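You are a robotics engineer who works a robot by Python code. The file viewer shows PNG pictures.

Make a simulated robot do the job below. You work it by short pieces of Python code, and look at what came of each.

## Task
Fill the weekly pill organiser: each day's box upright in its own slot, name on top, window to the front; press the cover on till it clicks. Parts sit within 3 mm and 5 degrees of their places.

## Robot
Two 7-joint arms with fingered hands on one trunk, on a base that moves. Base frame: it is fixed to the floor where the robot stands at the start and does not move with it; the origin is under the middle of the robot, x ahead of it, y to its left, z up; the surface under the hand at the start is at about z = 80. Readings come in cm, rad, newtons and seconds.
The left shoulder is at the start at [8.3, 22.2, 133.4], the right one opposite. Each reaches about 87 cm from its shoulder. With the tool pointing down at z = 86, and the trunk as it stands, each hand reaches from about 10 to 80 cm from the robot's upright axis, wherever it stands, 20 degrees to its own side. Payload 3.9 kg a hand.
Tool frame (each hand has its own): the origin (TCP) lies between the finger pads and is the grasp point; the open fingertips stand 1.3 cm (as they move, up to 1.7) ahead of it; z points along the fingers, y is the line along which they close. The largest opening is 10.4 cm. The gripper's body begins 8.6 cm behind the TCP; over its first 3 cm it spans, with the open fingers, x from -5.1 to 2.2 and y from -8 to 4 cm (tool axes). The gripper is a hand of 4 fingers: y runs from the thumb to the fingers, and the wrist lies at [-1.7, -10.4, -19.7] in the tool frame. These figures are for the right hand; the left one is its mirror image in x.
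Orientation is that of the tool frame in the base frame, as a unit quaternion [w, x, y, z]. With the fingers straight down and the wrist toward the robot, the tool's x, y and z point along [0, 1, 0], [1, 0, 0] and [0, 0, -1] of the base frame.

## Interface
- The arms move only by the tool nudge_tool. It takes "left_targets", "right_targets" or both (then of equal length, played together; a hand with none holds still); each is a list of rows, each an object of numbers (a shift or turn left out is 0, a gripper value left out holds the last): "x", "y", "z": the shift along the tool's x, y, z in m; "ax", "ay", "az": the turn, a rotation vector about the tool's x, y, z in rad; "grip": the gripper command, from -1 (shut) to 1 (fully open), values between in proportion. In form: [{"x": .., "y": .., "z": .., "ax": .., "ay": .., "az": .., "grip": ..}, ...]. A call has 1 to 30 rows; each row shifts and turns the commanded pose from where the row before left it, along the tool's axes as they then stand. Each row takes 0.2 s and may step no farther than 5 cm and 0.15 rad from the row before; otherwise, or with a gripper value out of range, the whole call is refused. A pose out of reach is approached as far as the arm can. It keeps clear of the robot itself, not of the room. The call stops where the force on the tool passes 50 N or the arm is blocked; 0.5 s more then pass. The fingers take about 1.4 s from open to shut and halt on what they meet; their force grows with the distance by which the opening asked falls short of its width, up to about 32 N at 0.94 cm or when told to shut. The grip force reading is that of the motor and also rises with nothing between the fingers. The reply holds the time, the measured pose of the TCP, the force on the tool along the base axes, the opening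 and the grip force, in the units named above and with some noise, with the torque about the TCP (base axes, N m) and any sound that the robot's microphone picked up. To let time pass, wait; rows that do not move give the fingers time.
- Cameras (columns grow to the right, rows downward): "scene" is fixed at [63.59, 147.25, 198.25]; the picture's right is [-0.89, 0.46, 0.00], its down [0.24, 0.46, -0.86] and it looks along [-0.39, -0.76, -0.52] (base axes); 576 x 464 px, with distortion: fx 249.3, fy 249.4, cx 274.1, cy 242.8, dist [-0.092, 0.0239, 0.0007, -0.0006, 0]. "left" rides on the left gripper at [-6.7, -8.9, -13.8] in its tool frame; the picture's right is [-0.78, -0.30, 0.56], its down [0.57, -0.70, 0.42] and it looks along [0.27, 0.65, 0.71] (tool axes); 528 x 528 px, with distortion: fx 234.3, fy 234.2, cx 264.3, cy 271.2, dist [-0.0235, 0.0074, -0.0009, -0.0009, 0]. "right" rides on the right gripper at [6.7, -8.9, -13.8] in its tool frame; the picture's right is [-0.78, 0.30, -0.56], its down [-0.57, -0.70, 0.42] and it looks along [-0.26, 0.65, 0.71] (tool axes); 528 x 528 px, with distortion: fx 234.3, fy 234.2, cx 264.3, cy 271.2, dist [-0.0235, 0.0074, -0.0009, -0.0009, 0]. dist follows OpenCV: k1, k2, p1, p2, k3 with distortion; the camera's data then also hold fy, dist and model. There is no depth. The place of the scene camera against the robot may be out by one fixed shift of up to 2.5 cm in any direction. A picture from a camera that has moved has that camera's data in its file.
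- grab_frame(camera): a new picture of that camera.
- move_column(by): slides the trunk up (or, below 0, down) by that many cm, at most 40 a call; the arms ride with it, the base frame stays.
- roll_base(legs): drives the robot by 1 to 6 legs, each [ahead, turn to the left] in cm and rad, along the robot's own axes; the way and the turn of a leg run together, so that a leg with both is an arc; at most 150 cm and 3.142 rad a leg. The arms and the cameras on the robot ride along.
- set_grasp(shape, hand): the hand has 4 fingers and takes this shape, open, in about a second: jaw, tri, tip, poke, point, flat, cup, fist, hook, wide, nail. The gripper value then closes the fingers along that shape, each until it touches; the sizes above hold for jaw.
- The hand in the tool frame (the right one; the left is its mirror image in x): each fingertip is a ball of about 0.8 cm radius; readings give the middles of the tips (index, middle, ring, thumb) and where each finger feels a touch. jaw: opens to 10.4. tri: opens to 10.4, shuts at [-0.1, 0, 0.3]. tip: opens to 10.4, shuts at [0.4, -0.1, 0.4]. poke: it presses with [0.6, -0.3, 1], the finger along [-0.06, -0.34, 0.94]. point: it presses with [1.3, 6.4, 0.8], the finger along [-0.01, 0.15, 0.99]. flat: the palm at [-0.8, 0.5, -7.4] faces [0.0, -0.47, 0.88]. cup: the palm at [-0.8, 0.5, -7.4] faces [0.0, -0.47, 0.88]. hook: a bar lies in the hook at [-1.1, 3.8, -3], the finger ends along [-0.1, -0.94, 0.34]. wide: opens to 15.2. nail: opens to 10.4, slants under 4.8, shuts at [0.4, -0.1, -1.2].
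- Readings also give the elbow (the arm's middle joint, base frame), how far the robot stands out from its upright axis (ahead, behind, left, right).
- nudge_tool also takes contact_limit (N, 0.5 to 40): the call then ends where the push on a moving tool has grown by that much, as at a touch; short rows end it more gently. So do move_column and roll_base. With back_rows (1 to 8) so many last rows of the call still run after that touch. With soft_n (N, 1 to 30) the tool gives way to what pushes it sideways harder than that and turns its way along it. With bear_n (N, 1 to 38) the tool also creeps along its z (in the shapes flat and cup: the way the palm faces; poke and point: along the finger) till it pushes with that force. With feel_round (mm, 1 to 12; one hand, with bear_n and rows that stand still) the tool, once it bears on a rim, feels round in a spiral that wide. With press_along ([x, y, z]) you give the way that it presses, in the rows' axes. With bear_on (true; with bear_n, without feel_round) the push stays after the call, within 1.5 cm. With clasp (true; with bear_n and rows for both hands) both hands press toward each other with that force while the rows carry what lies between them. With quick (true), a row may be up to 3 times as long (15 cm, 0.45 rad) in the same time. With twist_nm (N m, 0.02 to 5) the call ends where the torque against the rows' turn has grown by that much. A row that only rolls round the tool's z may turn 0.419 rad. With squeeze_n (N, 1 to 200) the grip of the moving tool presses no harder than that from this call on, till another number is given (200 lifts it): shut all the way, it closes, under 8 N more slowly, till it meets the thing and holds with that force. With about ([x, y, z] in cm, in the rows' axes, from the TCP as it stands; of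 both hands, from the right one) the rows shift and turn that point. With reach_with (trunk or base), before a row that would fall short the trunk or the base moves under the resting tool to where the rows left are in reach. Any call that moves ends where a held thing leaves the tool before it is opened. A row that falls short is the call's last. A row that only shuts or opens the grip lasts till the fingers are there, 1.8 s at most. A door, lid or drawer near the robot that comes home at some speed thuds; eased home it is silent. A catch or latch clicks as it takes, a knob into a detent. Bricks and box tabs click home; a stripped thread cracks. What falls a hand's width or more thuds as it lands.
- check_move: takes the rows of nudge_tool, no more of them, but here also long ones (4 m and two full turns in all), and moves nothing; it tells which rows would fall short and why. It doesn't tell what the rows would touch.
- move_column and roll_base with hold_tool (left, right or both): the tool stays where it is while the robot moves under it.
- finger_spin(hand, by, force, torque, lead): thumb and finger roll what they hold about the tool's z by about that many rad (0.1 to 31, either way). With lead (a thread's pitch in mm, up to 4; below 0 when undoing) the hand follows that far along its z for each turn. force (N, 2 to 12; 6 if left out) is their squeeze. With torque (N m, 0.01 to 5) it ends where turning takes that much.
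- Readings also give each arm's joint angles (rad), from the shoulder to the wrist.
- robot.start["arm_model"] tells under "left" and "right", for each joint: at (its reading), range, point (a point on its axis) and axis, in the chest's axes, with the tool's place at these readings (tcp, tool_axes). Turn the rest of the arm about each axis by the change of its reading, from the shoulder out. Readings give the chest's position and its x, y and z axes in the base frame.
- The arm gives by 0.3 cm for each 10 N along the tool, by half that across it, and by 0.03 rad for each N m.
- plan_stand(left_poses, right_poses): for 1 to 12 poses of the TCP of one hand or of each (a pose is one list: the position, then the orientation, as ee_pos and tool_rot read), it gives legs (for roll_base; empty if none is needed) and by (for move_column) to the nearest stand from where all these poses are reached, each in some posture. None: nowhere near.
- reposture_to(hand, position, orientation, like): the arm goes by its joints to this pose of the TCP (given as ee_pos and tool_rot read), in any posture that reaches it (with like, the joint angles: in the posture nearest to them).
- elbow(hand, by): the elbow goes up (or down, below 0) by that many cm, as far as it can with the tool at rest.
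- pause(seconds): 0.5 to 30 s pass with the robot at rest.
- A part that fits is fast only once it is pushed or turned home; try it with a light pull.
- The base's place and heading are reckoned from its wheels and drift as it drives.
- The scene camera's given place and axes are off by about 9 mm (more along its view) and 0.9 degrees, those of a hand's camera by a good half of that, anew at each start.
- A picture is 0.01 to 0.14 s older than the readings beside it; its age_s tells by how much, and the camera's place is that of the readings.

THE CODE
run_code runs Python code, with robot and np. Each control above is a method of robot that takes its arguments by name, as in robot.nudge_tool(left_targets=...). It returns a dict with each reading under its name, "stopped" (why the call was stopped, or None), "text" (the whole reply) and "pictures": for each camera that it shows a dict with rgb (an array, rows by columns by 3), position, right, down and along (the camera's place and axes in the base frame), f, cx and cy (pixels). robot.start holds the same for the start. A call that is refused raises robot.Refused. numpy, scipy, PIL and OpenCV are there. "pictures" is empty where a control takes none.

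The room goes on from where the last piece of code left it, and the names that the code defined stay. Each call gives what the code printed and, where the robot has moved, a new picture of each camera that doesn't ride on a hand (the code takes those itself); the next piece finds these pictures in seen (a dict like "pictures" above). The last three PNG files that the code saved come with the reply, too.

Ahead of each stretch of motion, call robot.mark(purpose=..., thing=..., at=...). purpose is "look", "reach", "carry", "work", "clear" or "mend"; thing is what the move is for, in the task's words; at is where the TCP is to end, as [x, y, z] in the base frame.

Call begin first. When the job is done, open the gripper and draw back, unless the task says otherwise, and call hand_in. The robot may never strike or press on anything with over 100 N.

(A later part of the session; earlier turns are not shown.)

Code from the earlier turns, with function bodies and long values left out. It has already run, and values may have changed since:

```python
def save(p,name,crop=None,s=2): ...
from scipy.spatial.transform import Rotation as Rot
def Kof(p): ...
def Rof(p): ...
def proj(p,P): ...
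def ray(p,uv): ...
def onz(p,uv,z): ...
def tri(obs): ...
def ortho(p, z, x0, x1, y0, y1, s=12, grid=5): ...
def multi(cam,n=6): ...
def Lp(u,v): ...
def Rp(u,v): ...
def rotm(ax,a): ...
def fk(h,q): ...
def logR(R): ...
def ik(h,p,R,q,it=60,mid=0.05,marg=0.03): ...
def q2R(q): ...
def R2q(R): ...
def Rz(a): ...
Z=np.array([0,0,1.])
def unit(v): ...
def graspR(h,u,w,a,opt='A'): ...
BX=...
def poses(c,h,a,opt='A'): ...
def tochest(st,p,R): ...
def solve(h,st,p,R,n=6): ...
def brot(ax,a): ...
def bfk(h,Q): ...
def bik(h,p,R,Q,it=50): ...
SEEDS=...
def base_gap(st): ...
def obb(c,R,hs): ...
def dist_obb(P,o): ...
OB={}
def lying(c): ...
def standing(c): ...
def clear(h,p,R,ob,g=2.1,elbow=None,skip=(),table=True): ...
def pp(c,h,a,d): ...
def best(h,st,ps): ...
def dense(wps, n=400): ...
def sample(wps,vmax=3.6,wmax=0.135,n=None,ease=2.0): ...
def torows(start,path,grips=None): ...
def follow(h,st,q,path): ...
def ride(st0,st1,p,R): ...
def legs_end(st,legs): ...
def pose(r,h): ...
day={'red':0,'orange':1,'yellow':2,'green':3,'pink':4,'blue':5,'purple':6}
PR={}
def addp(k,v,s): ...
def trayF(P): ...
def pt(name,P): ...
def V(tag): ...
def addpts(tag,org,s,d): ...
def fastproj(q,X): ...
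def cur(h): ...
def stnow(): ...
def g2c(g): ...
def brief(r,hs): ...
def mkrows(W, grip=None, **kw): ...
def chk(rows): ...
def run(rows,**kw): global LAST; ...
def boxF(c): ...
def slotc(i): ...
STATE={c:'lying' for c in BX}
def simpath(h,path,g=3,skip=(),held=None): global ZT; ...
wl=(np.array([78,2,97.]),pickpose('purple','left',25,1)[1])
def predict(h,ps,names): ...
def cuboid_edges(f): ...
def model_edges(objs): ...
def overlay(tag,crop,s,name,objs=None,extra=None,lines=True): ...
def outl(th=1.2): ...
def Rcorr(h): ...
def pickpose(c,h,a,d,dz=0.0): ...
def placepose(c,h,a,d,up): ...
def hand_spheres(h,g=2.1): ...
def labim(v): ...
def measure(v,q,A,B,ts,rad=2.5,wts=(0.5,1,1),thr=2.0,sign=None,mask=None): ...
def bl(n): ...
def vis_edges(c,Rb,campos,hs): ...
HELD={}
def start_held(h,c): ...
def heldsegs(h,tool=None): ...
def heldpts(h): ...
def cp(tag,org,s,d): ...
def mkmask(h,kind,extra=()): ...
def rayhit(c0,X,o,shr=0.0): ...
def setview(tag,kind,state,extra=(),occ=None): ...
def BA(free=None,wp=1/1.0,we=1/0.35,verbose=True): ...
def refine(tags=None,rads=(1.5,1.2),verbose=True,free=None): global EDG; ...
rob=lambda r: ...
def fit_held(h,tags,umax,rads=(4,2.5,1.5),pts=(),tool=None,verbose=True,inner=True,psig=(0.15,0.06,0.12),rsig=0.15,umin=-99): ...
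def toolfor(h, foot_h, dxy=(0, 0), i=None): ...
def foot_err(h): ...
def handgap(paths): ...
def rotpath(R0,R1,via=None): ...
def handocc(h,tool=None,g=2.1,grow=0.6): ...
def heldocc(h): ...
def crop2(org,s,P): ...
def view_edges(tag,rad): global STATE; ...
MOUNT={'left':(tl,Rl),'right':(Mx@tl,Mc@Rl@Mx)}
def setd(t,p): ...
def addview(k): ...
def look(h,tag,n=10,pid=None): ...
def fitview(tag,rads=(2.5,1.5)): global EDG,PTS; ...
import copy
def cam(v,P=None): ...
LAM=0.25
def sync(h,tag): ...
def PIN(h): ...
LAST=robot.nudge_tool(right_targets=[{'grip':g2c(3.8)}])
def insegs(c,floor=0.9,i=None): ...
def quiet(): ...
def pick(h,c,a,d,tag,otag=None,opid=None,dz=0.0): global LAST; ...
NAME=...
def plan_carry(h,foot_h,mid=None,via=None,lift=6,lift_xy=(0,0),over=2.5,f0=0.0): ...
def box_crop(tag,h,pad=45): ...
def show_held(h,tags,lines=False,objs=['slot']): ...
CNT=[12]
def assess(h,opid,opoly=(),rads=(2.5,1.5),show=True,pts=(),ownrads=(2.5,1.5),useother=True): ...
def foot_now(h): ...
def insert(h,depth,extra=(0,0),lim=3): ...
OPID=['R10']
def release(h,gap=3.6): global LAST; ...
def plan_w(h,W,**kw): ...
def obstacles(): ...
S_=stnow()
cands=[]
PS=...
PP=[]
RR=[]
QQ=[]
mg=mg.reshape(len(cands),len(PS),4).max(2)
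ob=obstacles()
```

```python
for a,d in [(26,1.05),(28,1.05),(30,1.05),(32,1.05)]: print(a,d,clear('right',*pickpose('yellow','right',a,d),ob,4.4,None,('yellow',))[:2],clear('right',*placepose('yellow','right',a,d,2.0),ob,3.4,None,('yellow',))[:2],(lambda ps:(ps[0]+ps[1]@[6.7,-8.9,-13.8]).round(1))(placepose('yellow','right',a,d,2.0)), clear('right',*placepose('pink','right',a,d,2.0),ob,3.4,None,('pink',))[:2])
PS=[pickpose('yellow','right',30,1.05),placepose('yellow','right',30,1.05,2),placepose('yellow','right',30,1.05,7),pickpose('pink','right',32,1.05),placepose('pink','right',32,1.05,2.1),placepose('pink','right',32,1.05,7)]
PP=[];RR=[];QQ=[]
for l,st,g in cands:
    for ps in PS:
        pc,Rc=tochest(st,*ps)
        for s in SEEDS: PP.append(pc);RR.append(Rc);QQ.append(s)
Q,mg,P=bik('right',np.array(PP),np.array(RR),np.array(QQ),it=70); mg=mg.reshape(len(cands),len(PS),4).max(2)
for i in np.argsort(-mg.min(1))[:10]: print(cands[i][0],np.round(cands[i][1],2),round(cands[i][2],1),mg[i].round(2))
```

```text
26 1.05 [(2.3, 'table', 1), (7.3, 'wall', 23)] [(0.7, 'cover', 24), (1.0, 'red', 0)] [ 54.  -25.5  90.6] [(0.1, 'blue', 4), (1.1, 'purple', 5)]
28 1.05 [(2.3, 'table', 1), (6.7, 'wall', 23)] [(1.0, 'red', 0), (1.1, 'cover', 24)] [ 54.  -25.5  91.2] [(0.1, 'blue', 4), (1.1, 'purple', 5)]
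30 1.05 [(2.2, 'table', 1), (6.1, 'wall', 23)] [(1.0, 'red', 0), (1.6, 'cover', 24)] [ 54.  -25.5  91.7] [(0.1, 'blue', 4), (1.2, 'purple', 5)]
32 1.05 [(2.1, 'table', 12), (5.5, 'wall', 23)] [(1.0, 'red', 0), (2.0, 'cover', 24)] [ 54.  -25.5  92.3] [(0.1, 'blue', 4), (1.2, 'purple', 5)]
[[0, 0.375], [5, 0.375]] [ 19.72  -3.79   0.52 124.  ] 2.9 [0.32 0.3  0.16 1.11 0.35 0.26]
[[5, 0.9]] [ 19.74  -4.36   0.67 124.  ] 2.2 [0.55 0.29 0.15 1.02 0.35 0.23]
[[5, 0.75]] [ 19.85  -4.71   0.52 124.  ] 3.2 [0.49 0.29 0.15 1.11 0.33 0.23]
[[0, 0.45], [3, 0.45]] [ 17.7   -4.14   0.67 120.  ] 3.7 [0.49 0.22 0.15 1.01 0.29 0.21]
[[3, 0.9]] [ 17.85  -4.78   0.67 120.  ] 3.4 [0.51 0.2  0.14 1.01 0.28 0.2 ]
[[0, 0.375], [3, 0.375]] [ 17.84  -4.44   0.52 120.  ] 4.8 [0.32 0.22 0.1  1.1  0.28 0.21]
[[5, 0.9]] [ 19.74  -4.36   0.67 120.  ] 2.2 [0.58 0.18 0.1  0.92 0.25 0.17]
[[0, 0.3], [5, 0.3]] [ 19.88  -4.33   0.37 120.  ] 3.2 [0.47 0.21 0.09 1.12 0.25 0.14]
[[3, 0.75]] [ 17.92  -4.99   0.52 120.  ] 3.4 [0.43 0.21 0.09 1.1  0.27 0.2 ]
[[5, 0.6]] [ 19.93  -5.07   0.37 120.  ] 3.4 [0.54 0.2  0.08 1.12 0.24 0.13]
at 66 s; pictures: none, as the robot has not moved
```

```python
legs=[[5,0.75]]; SB=legs_end(S_,legs)+(S_[3],)
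wl2=(np.array([72,1,97.]),Rz(np.radians(8))@wl[1])
p,R=cur('left'); rp=rotpath(R,wl2[1])
rows,paths=mkrows({'left':[(p+np.array([-0.3,0,4.]),R),(np.array([70.5,-13,98.]),rp(0.55)),wl2]},grip={'left':{4:g2c(4.4)}}); simpath('left',paths['left'],3.6); ok=chk(rows)
print([clear('left',*ps,ob,4)[0] for ps in paths['left']])
print('left at b',best('left',SB,wl2))
nm={'s2':slotc(2),'s4':slotc(4),'s4top':slotc(4)+Z*10,'s2top':slotc(2)+Z*10,'s1':slotc(1),'s1top':slotc(1)+Z*10}; predict('left',wl2,nm)
for f in np.linspace(0,1,7):
    st=legs_end(S_,[[5*f,0.75*f]])+(S_[3],); ps=ride(S_,st,*cur('right')); e=ride(S_,st,np.array(LAST['right_elbow']),np.eye(3))[0]
    A=hand_spheres('right',4.4); B=hand_spheres('left',4.4); PA=ps[0]+A[:,:3]@ps[1].T; PB=wl2[0]+B[:,:3]@wl2[1].T
    print(ps[0].round(0),clear('right',*ps,ob,4.4,e)[:2],(np.linalg.norm(PA[:,None]-PB[None],axis=2)-A[:,3:4]-B[:,3]).min().round(1),round(base_gap(st),1))
```

```text
left sim worst margin (np.float64(0.3), 4, 10) err 0.0 q [ 0.3  1.3 -0.5  2.2  1.1 -0.8  0.8] elbow [ 41.  39. 116.] clear ((1.1, 'blue', 4), 0)
CHECK 16 rows: every row is in reach
[(1.2, 'blue', 4), (3.0, 'blue', 4), (5.2, 'blue', 4), (5.8, 'blue', 0), (5.9, 'red', 4), (5.2, 'red', 4), (5.1, 'red', 4), (5.2, 'red', 4), (5.9, 'red', 4), (6.7, 'red', 0), (7.3, 'red', 0), (8.5, 'red', 0), (9.0, 'table', 0), (9.0, 'table', 0), (9.0, 'table', 0), (9.0, 'table', 0)]
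left at b (np.float64(0.8281537149791138), array([ 1.60038702,  0.48782498, -1.6842856 ,  1.68511629,  1.52443334,
       -0.4018256 ,  0.77606409]), array([ 40.89556562,  34.94842208, 127.05692973]))
{'s2': [795.0, 525.0], 's4': [844.0, 489.0], 's4top': [901.0, 364.0], 's2top': [841.0, 404.0], 's1': [769.0, 544.0], 's1top': [809.0, 426.0]}
[ 66. -52.  95.] [(9.0, 'table', 0), (16.5, 'orange', 4)] 47.6 3.4
[ 72. -45.  95.] [(9.0, 'table', 0), (11.4, 'purple', 0)] 40.4 3.8
[ 78. -38.  95.] [(8.7, 'purple', 4), (9.0, 'table', 0)] 33.2 4.6
[ 82. -30.  95.] [(9.0, 'blue', 4), (9.0, 'purple', 4)] 26.3 4.9
[ 85. -22.  95.] [(9.0, 'table', 0), (11.3, 'yellow', 4)] 19.9 4.8
[ 88. -13.  95.] [(9.0, 'table', 0), (10.4, 'wall', 23)] 14.8 4.2
[89. -4. 95.] [(8.7, 'wall', 23), (9.0, 'table', 0)] 12.4 3.2
at 66 s; pictures: scene
```

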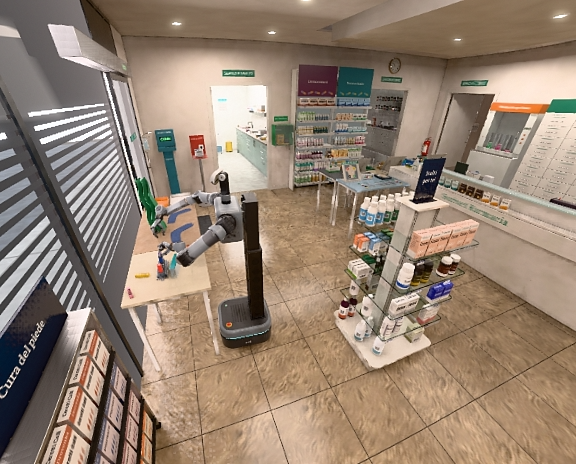

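```python
robot.mark(purpose='clear',thing=NAME['blue'],at=wl2[0].tolist())
run(rows)
look('left','L22'); setview('L22','mid',STATE); 
robot.mark(purpose='reach',thing=NAME['pink'],at=[89,-4,95])
LAST=robot.roll_base(legs=[[4.7,0.75]],hold_tool='left'); brief(LAST,['left','right']); print(LAST['robot x, y, heading'],stnow())
STAND=2
for i,s in enumerate([0.6,0.6,0.015]): addp(f'st2_{i}',0,s)
look('left','L23'); look('right','R23')
overlay('L23',(230,130,528,430),3,'left.png',lines=False,extra=insegs('red')+insegs('blue')); overlay('R23',(0,150,378,528),3,'right.png',lines=False)
```

```text
t 70.5 stopped: None
  left pos [72.14, 0.88, 96.85] F [-0.7, 0.3, 0.3] gap 4.33 gf 0.0 tips [-0.84, 2.97, 0.31] [0.05, -3.09, 0.36] q [1.01, 1.56, -1.41, 2.17, 1.08, -0.39, 1.1] elb [44.52, 38.25, 127.16]
  > left joints allow a turn about the tool's z of: [0.0, -2.443]
t 77.4 stopped: None
  left pos [72.12, 0.88, 96.98] F [0.7, -1.0, -1.4] gap 4.33 gf 0.1 tips [-0.84, 2.97, 0.31] [0.05, -3.09, 0.36] q [1.38, 0.46, -1.46, 1.64, 1.41, -0.61, 0.69] elb [39.42, 35.84, 121.35]
  right pos [88.67, -3.86, 94.9] F [1.0, -0.2, 0.2] gap 4.45 gf 0.0 tips [0.95, 2.86, 0.45] [0.02, -3.19, 0.31] q [0.91, 1.22, -1.28, 0.96, -0.54, 1.09, 2.17] elb [63.79, -31.98, 120.14]
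[19.42, -4.66, 0.522] (19.48, -4.75, np.float64(0.5227553113696631), 124.18)
at 77 s; pictures: scene, left.png, right.png
```

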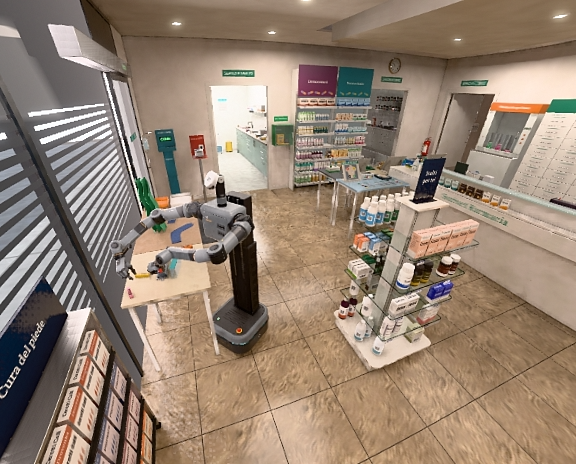

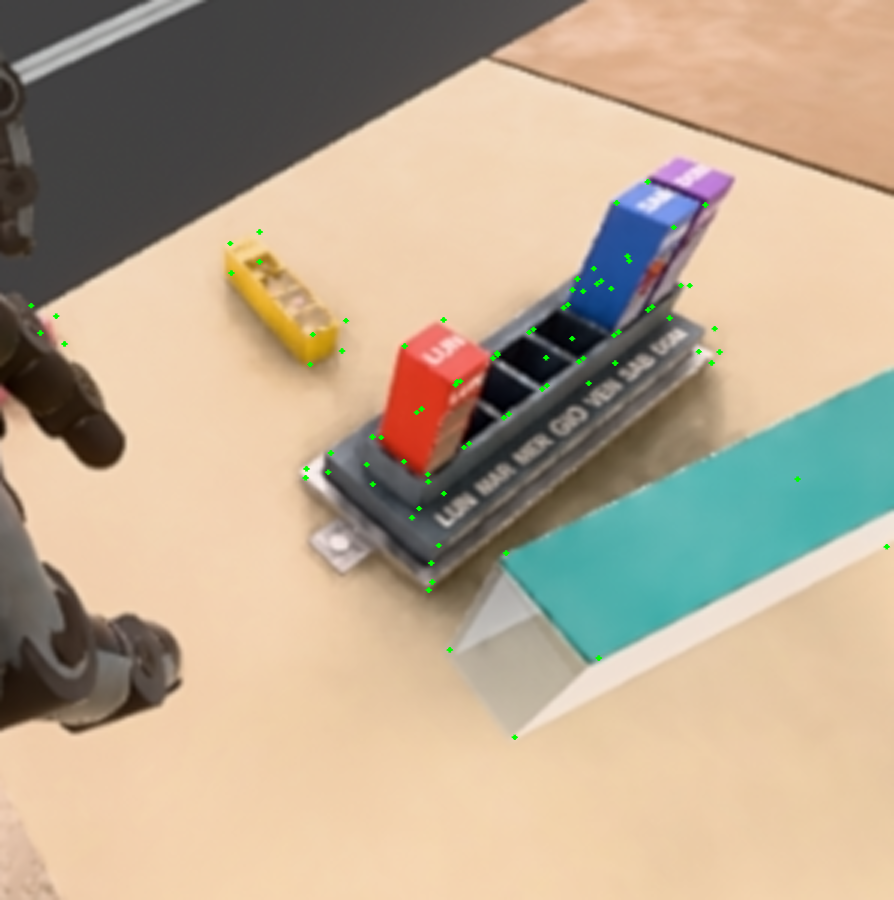

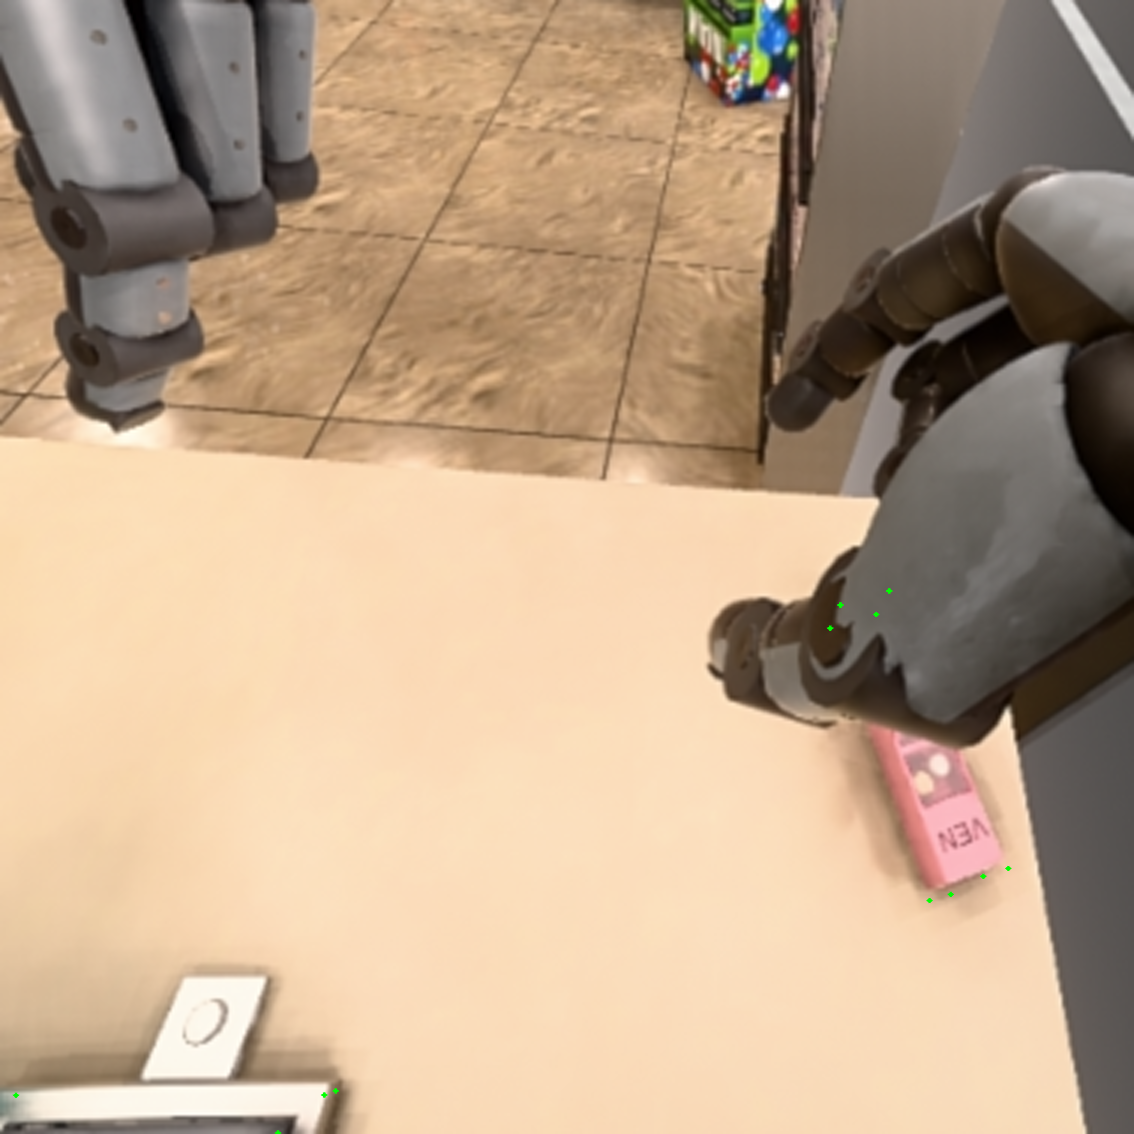

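```python
def toworld(p,R):
    if f'st{STAND}_0' not in PR: return p,R
    s=[PR[f'st{STAND}_{i}'] for i in range(3)]; Q=Rz(s[2]); c0=np.array([70,-23,0.]); return Q@(p-c0)+c0+[s[0],s[1],0],Q@R
def cur(h): return LAST[h+'_world'] if h+'_world' in LAST else toworld(*pose(LAST,h))
def stnow():
    p,R=toworld(np.array(LAST['chest position']),np.array(LAST['chest axes']).T); return (p[0],p[1],np.arctan2(R[1,0],R[0,0]),p[2])
def sync(h,tag):
    v=V(tag); q=v['p']; k=v.get('pid',tag); R=Rof(q).T@MOUNT[h][1]; p=q['position']-R@np.array([6.68*(1 if h=='right' else -1),-8.88,-13.8])
    p,R=toworld(p,R); c,_=toworld(q['position'],R)
    x=np.array([PR.get(f'v{k}_{i}',0) for i in range(6)]); Q=Rot.from_rotvec(x[3:]).as_matrix()
    LAST[h+'_world']=(c-LAM*v.get('d',0)+x[:3]+Q@(p-c),Q@R)
addpts('R23',(0,150),3,{('pink',1,1,1):(1004,858),('pink',1,-1,1):(946,883),('pink',1,-1,0):(929,890),('plate',1,1,1):(328,1083)})
addpts('L23',(230,130),3,{('cover',1,1,1):(501,556),('cover',-1,1,1):(593,662),('cover',1,1,0):(448,651),('cover',-1,1,0):(512,739),('plate',1,1,1):(303,470),('yellow',-1,1,0):(309,366),('yellow',1,1,1):(224,246)})
setview('L23','mid',STATE,[crop2((230,130),3,[(-50,0),(45,0),(45,260),(-50,260)])]); setview('R23','mid',STATE)
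BA(free=[f'st2_{i}' for i in range(3)],verbose=False); refine(['L22','L23','R23'],rads=(2,1.3),verbose=False); quiet()
print([round(PR[f'st2_{i}'],4) for i in range(3)],[round(PR['pink'+k],3) for k in 'xya'],{k:np.round([PR[f'v{k}_{i}'] for i in range(3)],2).tolist() for k in ['L22','L23','R23']})
overlay('L23',(300,160,500,360),5,'left.png',objs=['slot','yellow','cover'],extra=insegs('red')+insegs('blue'))
sync('right','R23')
pk=pickpose('pink','right',32,1.05); pre=(pk[0]+Z*4.5,pk[1])
rows,paths=mkrows({'right':[pre]},vmax=3.0,wmax=0.13); simpath('right',paths['right'],4.4); handgap(paths); ok=chk(rows)
```

```text
{'leftt0': -0.029, 'leftr0': 0.008, 'leftt1': 0.378, 'leftr1': -0.006, 'leftt2': -0.066, 'leftr2': -0.003, 'rightt0': -0.013, 'rightr0': -0.005, 'rightt1': 0.07, 'rightr1': -0.005, 'rightt2': 0.79, 'rightr2': -0.007, 'zt': 80.134, 'tx': 70.597, 'ty': -23.219, 'ta': -0.144, 'th': 4.769, 'pitch': 2.598, 'sw': 2.266, 'sd': 2.654, 'L': 9.894, 'W': 2.17, 'H': 2.508, 'cL': 19.093, 'cW': 4.0, 'cH': 8.929}
[-0.0695, -0.1771, -0.0044] [94.388, -6.123, -1.381] {'L22': [0.01, 0.03, -0.05], 'L23': [-0.0, -0.03, -0.02], 'R23': [0.0, 0.03, 0.02]}
right sim worst margin (np.float64(0.49), 7, 7) err 0.01 q [ 0.9  1.4 -1.6  1.5  0.7 -0.1  1.9] elbow [ 61. -37. 123.] clear ((2.9, 'pink', 4), 11)
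hand gap 12.4 at 0
CHECK 12 rows: every row is in reach
at 77 s; pictures: scene, left.png
```

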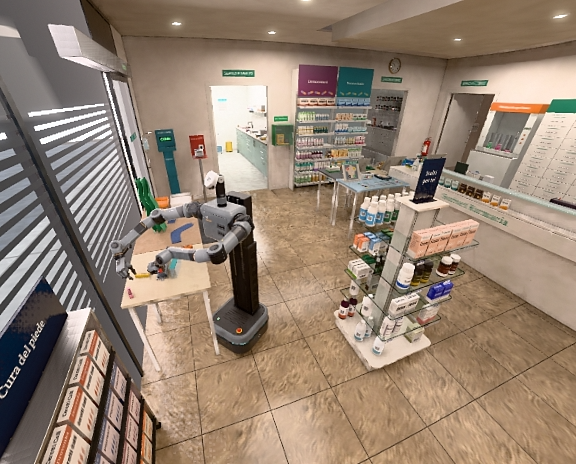

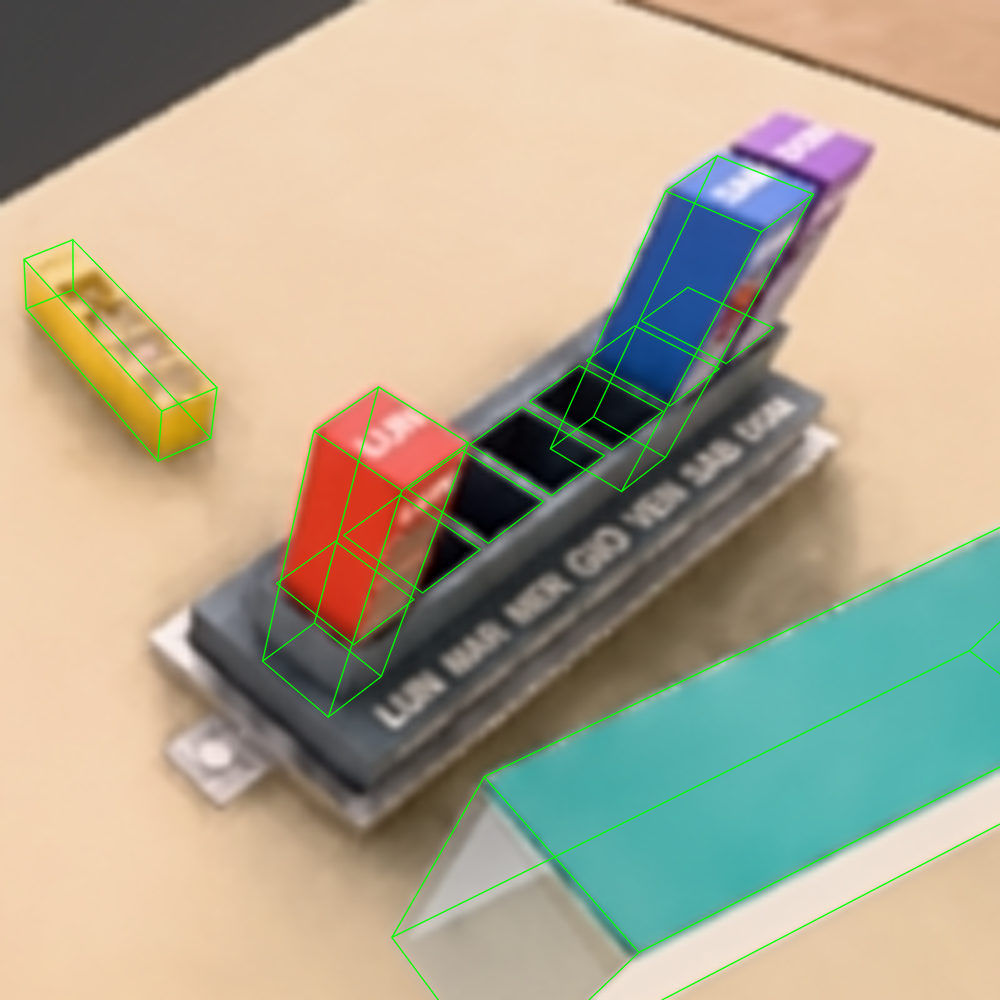

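```python
robot.mark(purpose='reach',thing=NAME['pink'],at=pre[0].round(1).tolist())
run(rows)
look('right','R24'); setview('R24','mid',STATE); refine(['R24'],rads=(3,1.5),verbose=False); sync('right','R24')
print(np.round([PR[f'vR24_{i}'] for i in range(6)],3),[round(PR['pink'+k],3) for k in 'xya'])
overlay('R24',(100,200,400,450),3,'right.png',objs=['pink','yellow'])
pk=pickpose('pink','right',32,1.05); rows,paths=mkrows({'right':[(pk[0]+Z*2.5,pk[1]),pk]},vmax=2.0,wmax=0.08); simpath('right',paths['right'],4.4,('pink',)); chk(rows)
```

```text
t 80.4 stopped: None
  right pos [95.48, -10.25, 85.91] F [0.3, 0.7, -0.6] gap 4.45 gf 0.0 tips [0.95, 2.86, 0.45] [0.02, -3.19, 0.31] q [0.91, 1.4, -1.66, 1.29, -0.4, 0.1, 3.03] elb [61.64, -36.13, 122.63]
  > right joints allow a turn about the tool's z of: [0.0, -1.222]
[-0.002 -0.036  0.012 -0.003 -0.    -0.001] [94.381, -6.124, -1.386]
right sim worst margin (np.float64(0.38), 7, 0) err 0.01 q [ 0.7  1.3 -1.3  1.4  0.8 -0.2  1.7] elbow [ 61. -36. 118.] clear ((2.1, 'table', 12), 4)
CHECK 5 rows: every row is in reach
at 80 s; pictures: scene, right.png
```

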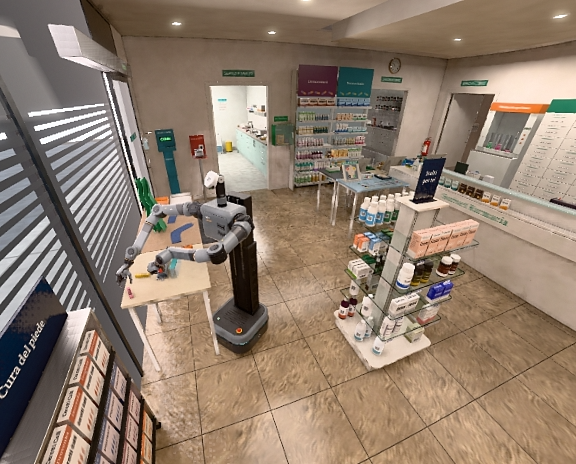

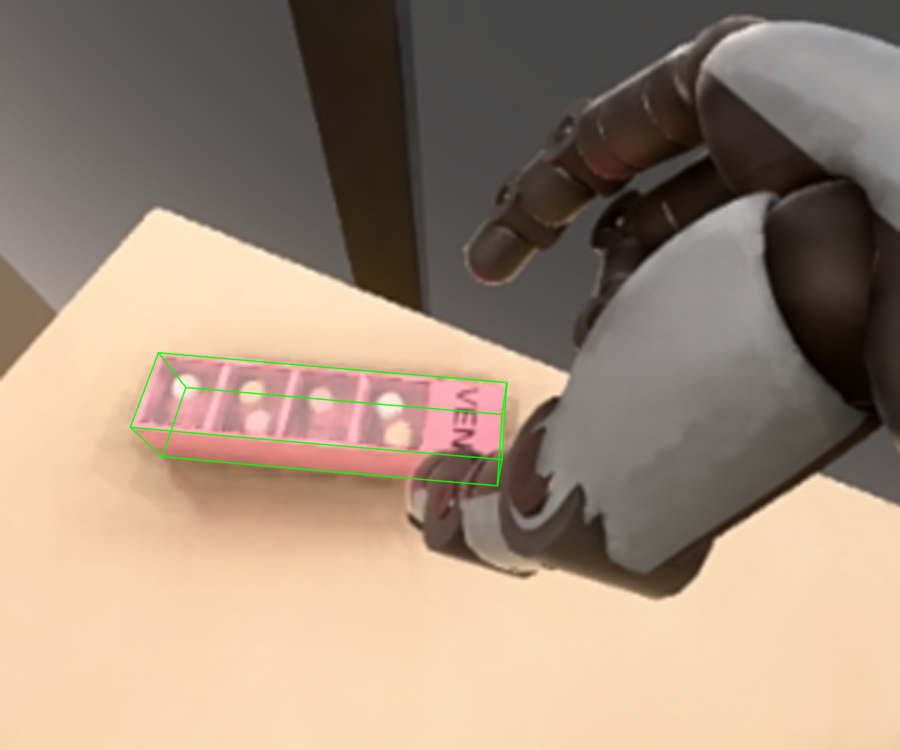

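```python
if pick('right','pink',32,1.05,'R25'):
    H0=copy.deepcopy(HELD['right']); fit_held('right',['R25'],2.5,rads=(6,4,2.5,1.5)); overlay('R25',(100,220,340,400),5,'right.png',objs=[],extra=heldsegs('right'))
    HELD['right']=H0
    o,Rt=trayF(PR); p0,R0=cur('right'); tg=toolfor('right',0.7,(0,0.4)); rp=rotpath(R0,tg[1])
    W=[(p0+np.array([-1,-0.3,6]),rp(0.03)),(np.array([84,-16,96.]),rp(0.5)),(tg[0]+Rt[:,1]*1.5+Rt[:,0]*3.5+Z*1.5,rp(1.0)),tg]
    rows,paths,ok=plan_w('right',W)
```

```text
right sim worst margin (np.float64(0.38), 7, 0) err 0.01 q [ 0.7  1.3 -1.3  1.4  0.8 -0.2  1.7] elbow [ 61. -36. 118.] clear ((2.1, 'table', 12), 4)
t 82.8 stopped: None
  right pos [95.3, -10.19, 81.47] F [-0.3, 0.1, 0.3] gap 4.45 gf 0.0 tips [0.95, 2.86, 0.45] [0.02, -3.19, 0.31] q [0.77, 1.29, -1.55, 1.22, -0.19, 0.06, 2.76] elb [61.62, -35.58, 118.71]
  > right joints allow a turn about the tool's z of: [0.524, -1.047]
t 84.7 stopped: None
  right pos [95.3, -10.18, 81.49] F [-0.7, 0.9, 1.0] gap 1.83 gf 12.0 tips [0.77, 1.26, 0.36] [-0.08, -1.88, 0.2] q [0.77, 1.29, -1.56, 1.22, -0.19, 0.06, 2.76] elb [61.62, -35.58, 118.71]
  > left_mean force: [0.03, -0.05, 0.13]
  > right_mean force: [0.23, 0.03, 0.13]
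  > right_touch: [[0.52, 0.77, 0.42], -, -, [0.12, -1.29, 0.31]]
  > right joints allow a turn about the tool's z of: [0.524, -1.047]
R25 edges 34 view corr [ 0.005  0.015 -0.01   0.     0.     0.   ]
fit [('R25', 40, -0.03), ('R25', 12, 0.02), ('R25', 47, -0.09), ('R25', 8, -0.03), ('R25', 43, -0.23)] 
 dx [0.11 0.04 0.14] drot deg [ 2.1 -0.7  2.9] pin [ 3.88 -0.04 -0.11] pin0 [3.99 0.   0.03]
right sim worst margin (np.float64(0.27), 4, 16) err 0.01 q [-0.   2.2 -1.3  2.2 -1.4 -1.1  2. ] elbow [ 50. -43. 137.] clear ((2.7, 'blue', 4), 17) held (0.7, 'tray', 17)
hand gap 10.4 at 4
dist [12.4, 12.2, 12.3, 12.3, 12.4, 12.5, 11.2, 9.0, 6.8, 4.9, 3.9, 3.7, 3.9, 4.0, 3.5, 2.1, 1.1, 0.7]
CHECK 18 rows: every row is in reach
at 85 s; pictures: scene, right.png
```

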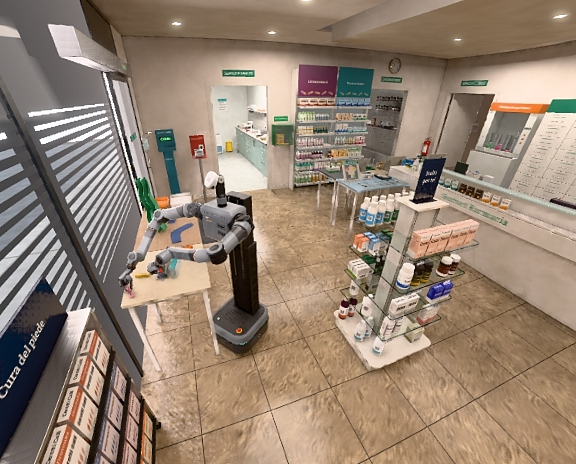

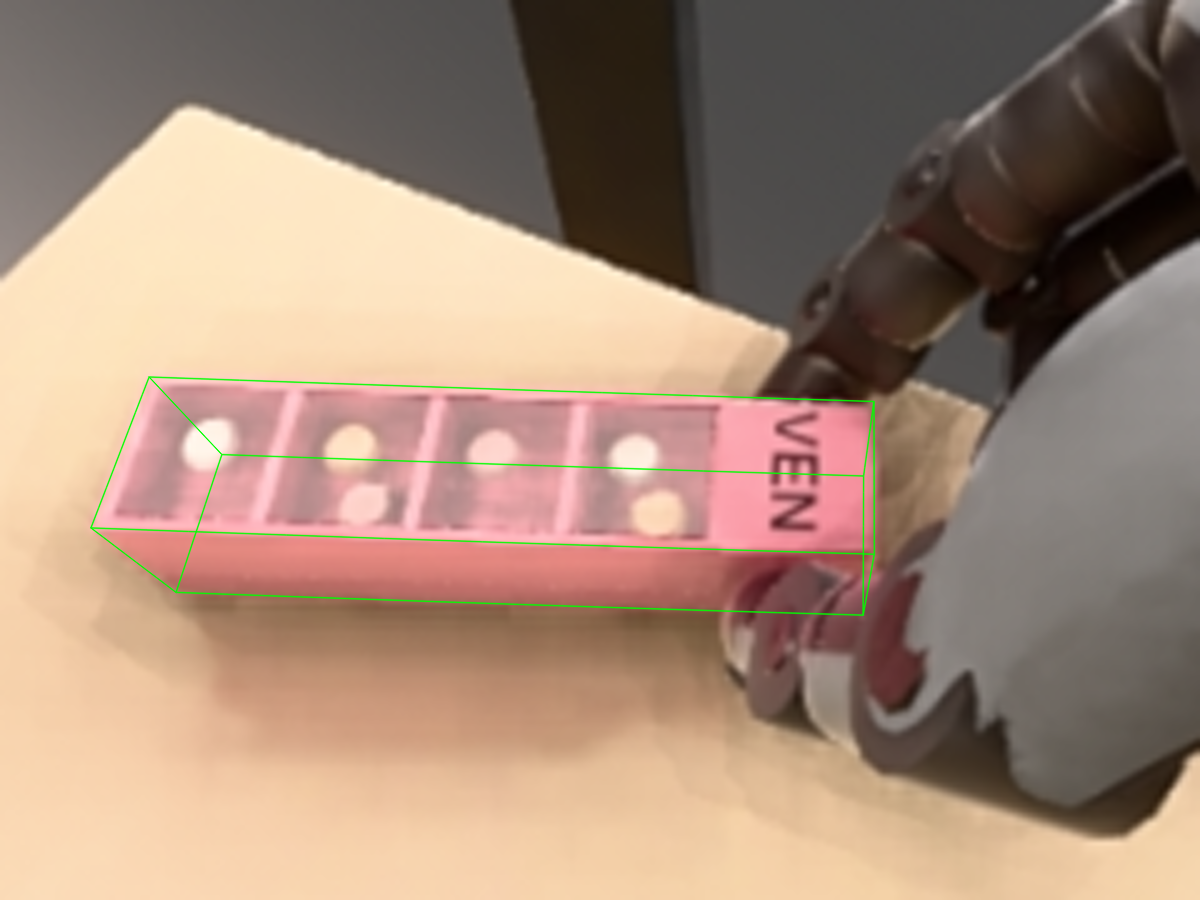

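```python
robot.mark(purpose='carry',thing=NAME['pink']+' to its slot',at=tg[0].round(1).tolist())
run(rows); CNT[0]=25; OPID[0]='L23'; assess('right','L23',rads=(4,2.5,1.5))
```

```text
t 88.8 stopped: None
  right pos [70.35, -24.72, 95.07] F [0.2, 0.5, -0.5] gap 1.67 gf 11.7 tips [0.77, 1.26, 0.36] [0.0, -1.86, 0.38] q [0.9, 2.19, -2.19, 2.23, -1.61, -0.92, 2.0] elb [45.34, -45.39, 135.92]
  > right_touch: [[0.62, 0.79, 0.39], -, -, [0.22, -1.37, 0.29]]
  > right joints allow a turn about the tool's z of: [3.84, -3.142]
R26 edges 158 view corr [ 0.108 -0.033 -0.061 -0.002 -0.003 -0.002]
foot-slot (tray axes) [0.06 0.6  0.7 ] tilt deg [ 0.1 -0.  -0. ]
fit [('R26', 16, -0.16), ('R26', 12, 0.19), ('R26', 52, -0.29), ('R26', 8, -0.1), ('R26', 9, -0.2), ('R26', 47, -0.13), ('L26', 5, -0.26), ('L26', 18, -0.21), ('L26', 7, -0.78), ('L26', 5, 0.01), ('L26', 22, -0.3), ('L26', 22, -0.65), ('L26', 6, 0.16), ('L26', 5, 0.02)] 
 dx [-0.04  0.06 -0.02] drot deg [-0.6  0.1  0.9] pin [ 3.95 -0.03 -0.01] pin0 [3.99 0.   0.03]
foot-slot (tray axes) [0.06 0.51 0.66] tilt deg [-0.8  0.1 -0.6]
R26 crop (72, 245, 317, 388) 4
L26 crop (359, 123, 507, 292) 6
at 89 s; pictures: scene, right.png, left.png
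```

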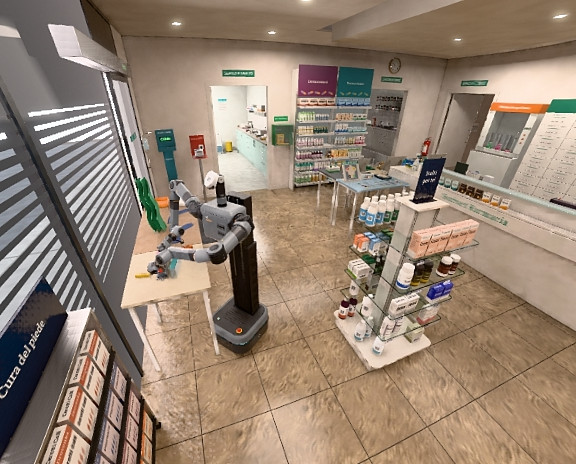

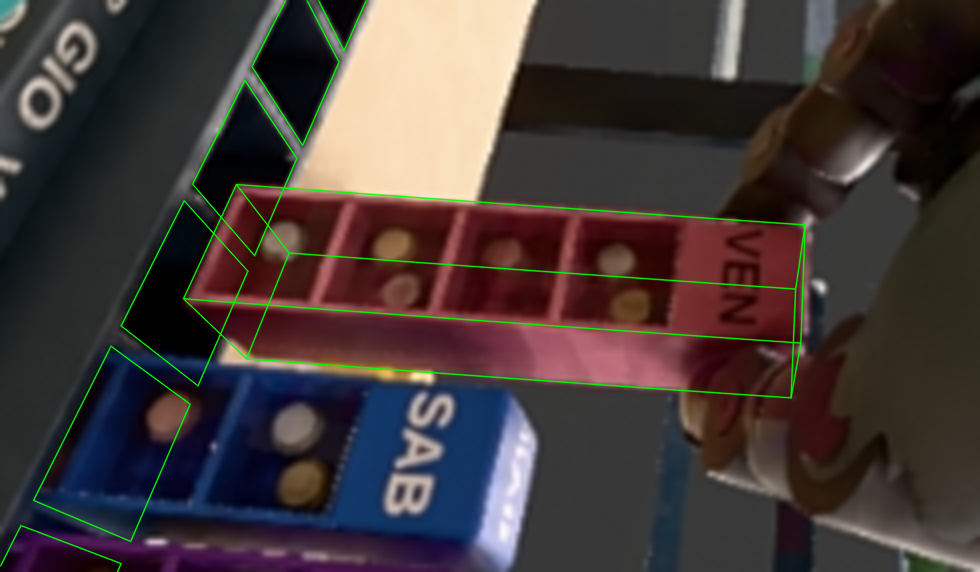

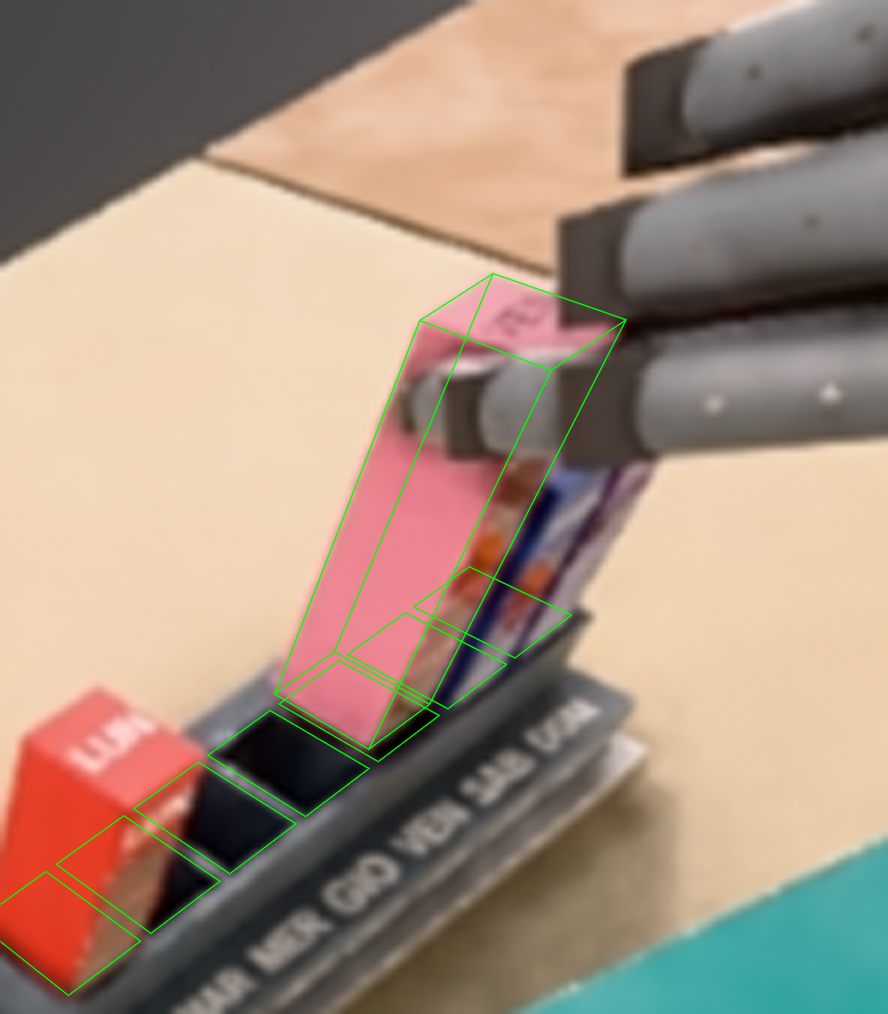

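```python
tg=toolfor('right',0.35)
rows,paths=mkrows({'right':[tg]},vmax=0.4,wmax=0.03); run(rows,contact_limit=3)
assess('right','L23')
```

```text
t 90.0 stopped: None
  right pos [70.21, -25.51, 94.79] F [0.3, 0.1, 0.5] gap 1.67 gf 12.1 tips [0.77, 1.26, 0.36] [0.0, -1.86, 0.38] q [0.89, 2.19, -2.19, 2.21, -1.65, -0.95, 2.04] elb [45.73, -45.29, 135.92]
  > right_touch: [[0.67, 0.83, 0.43], -, -, [0.19, -1.31, 0.32]]
  > right joints allow a turn about the tool's z of: [3.84, -3.142]
R27 edges 154 view corr [-0.011  0.041 -0.093 -0.001 -0.003 -0.001]
foot-slot (tray axes) [-0.02 -0.14  0.36] tilt deg [-0.3  0.  -0.1]
fit [('R27', 11, -0.11), ('R27', 12, 0.04), ('R27', 48, -0.63), ('R27', 1, -0.61), ('R27', 9, -0.09), ('R27', 53, -0.21), ('L27', 4, -0.34), ('L27', 19, 0.01), ('L27', 7, -0.66), ('L27', 5, -0.06), ('L27', 21, -0.2), ('L27', 22, -0.74), ('L27', 6, -0.39), ('L27', 5, 0.03)] 
 dx [-0.01 -0.03 -0.  ] drot deg [ 1.2 -0.2 -0.7] pin [ 3.96  0.   -0.  ] pin0 [3.99 0.   0.03]
foot-slot (tray axes) [ 0.01 -0.07  0.35] tilt deg [ 0.4 -0.2  1.1]
R27 crop (72, 245, 317, 389) 4
L27 crop (361, 123, 511, 291) 6
at 90 s; pictures: scene, right.png, left.png
```

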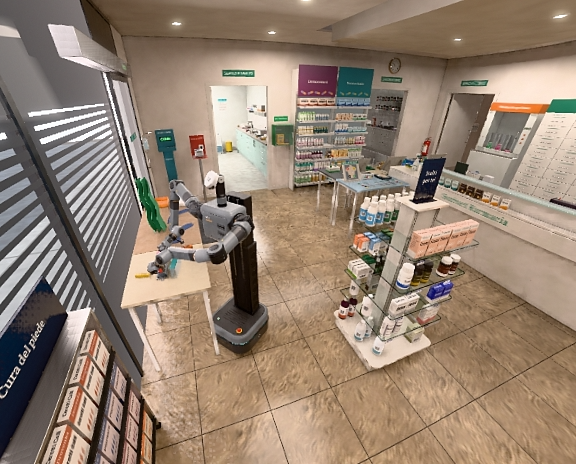

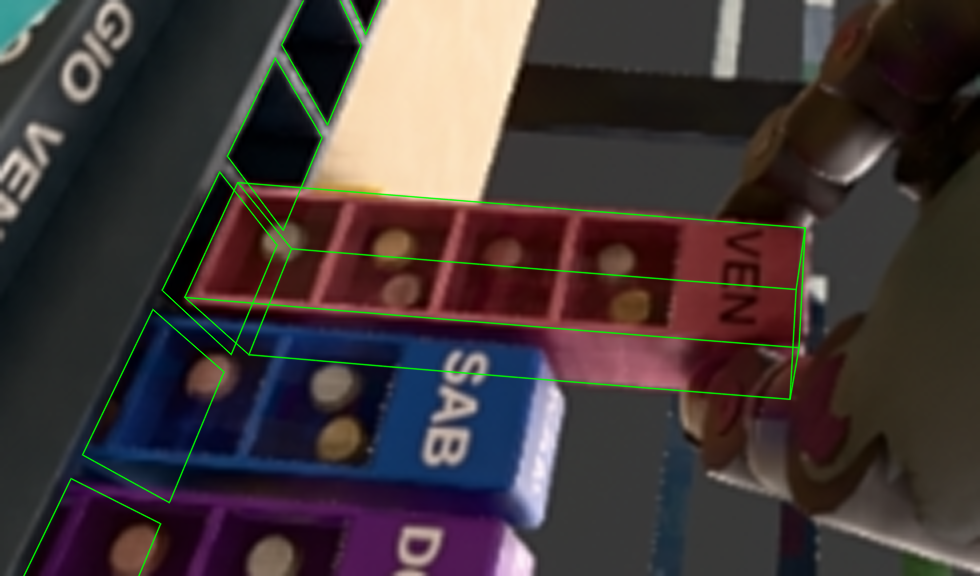

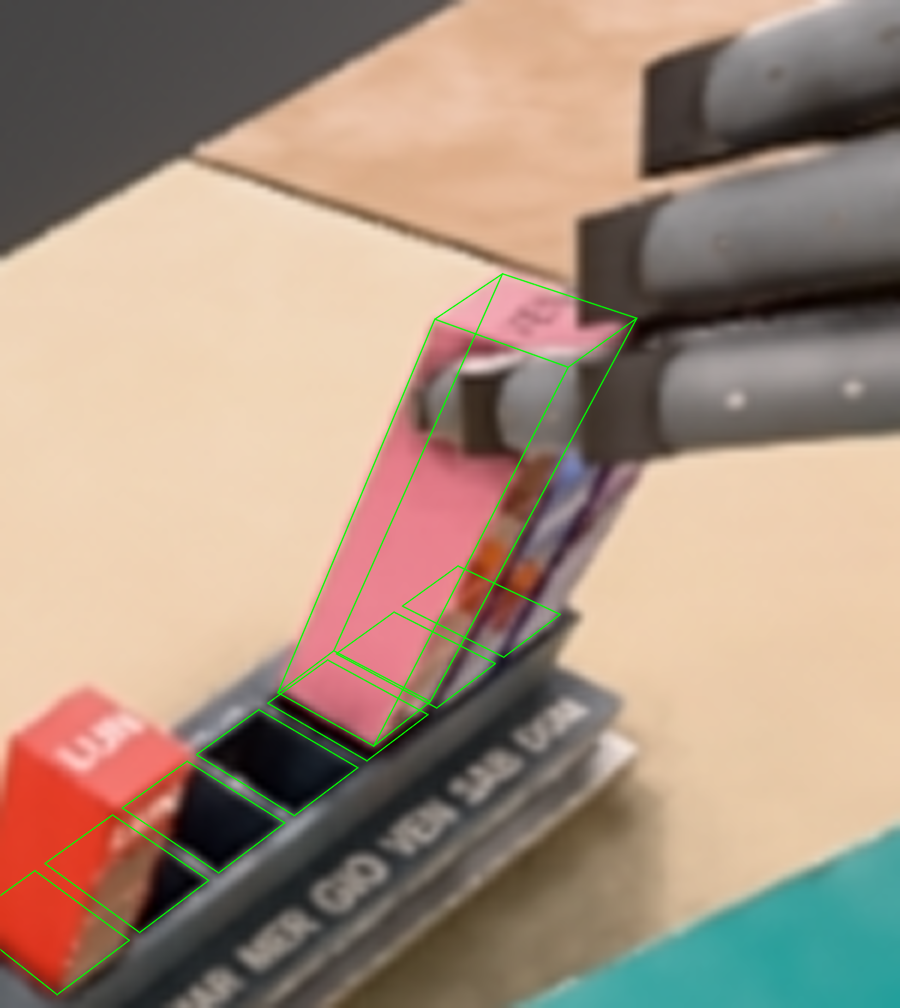

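```python
insert('right',1.75,(0,0.03))
```

```text
end clearance [(0.3, 'blue', 4), (1.7, 'purple', 5), (3.9, 'cover', 24)]
t 92.3 stopped: None
  right pos [70.19, -25.42, 92.77] F [-0.2, 0.2, -1.0] gap 1.66 gf 11.7 tips [0.77, 1.26, 0.36] [0.0, -1.86, 0.38] q [0.82, 2.07, -2.17, 2.15, -1.59, -1.03, 2.0] elb [48.36, -45.31, 134.31]
  > right_touch: [[0.71, 0.73, 0.41], -, -, [0.09, -1.31, 0.33]]
  > right joints allow a turn about the tool's z of: [3.84, -3.491]
foot-slot (tray axes) [-0.12  0.05 -1.62] tilt deg [0.5 0.1 1.1]
R28 crop (72, 245, 317, 389) 4
L28 crop (358, 139, 503, 301) 7
at 92 s; pictures: scene, right.png, left.png
```

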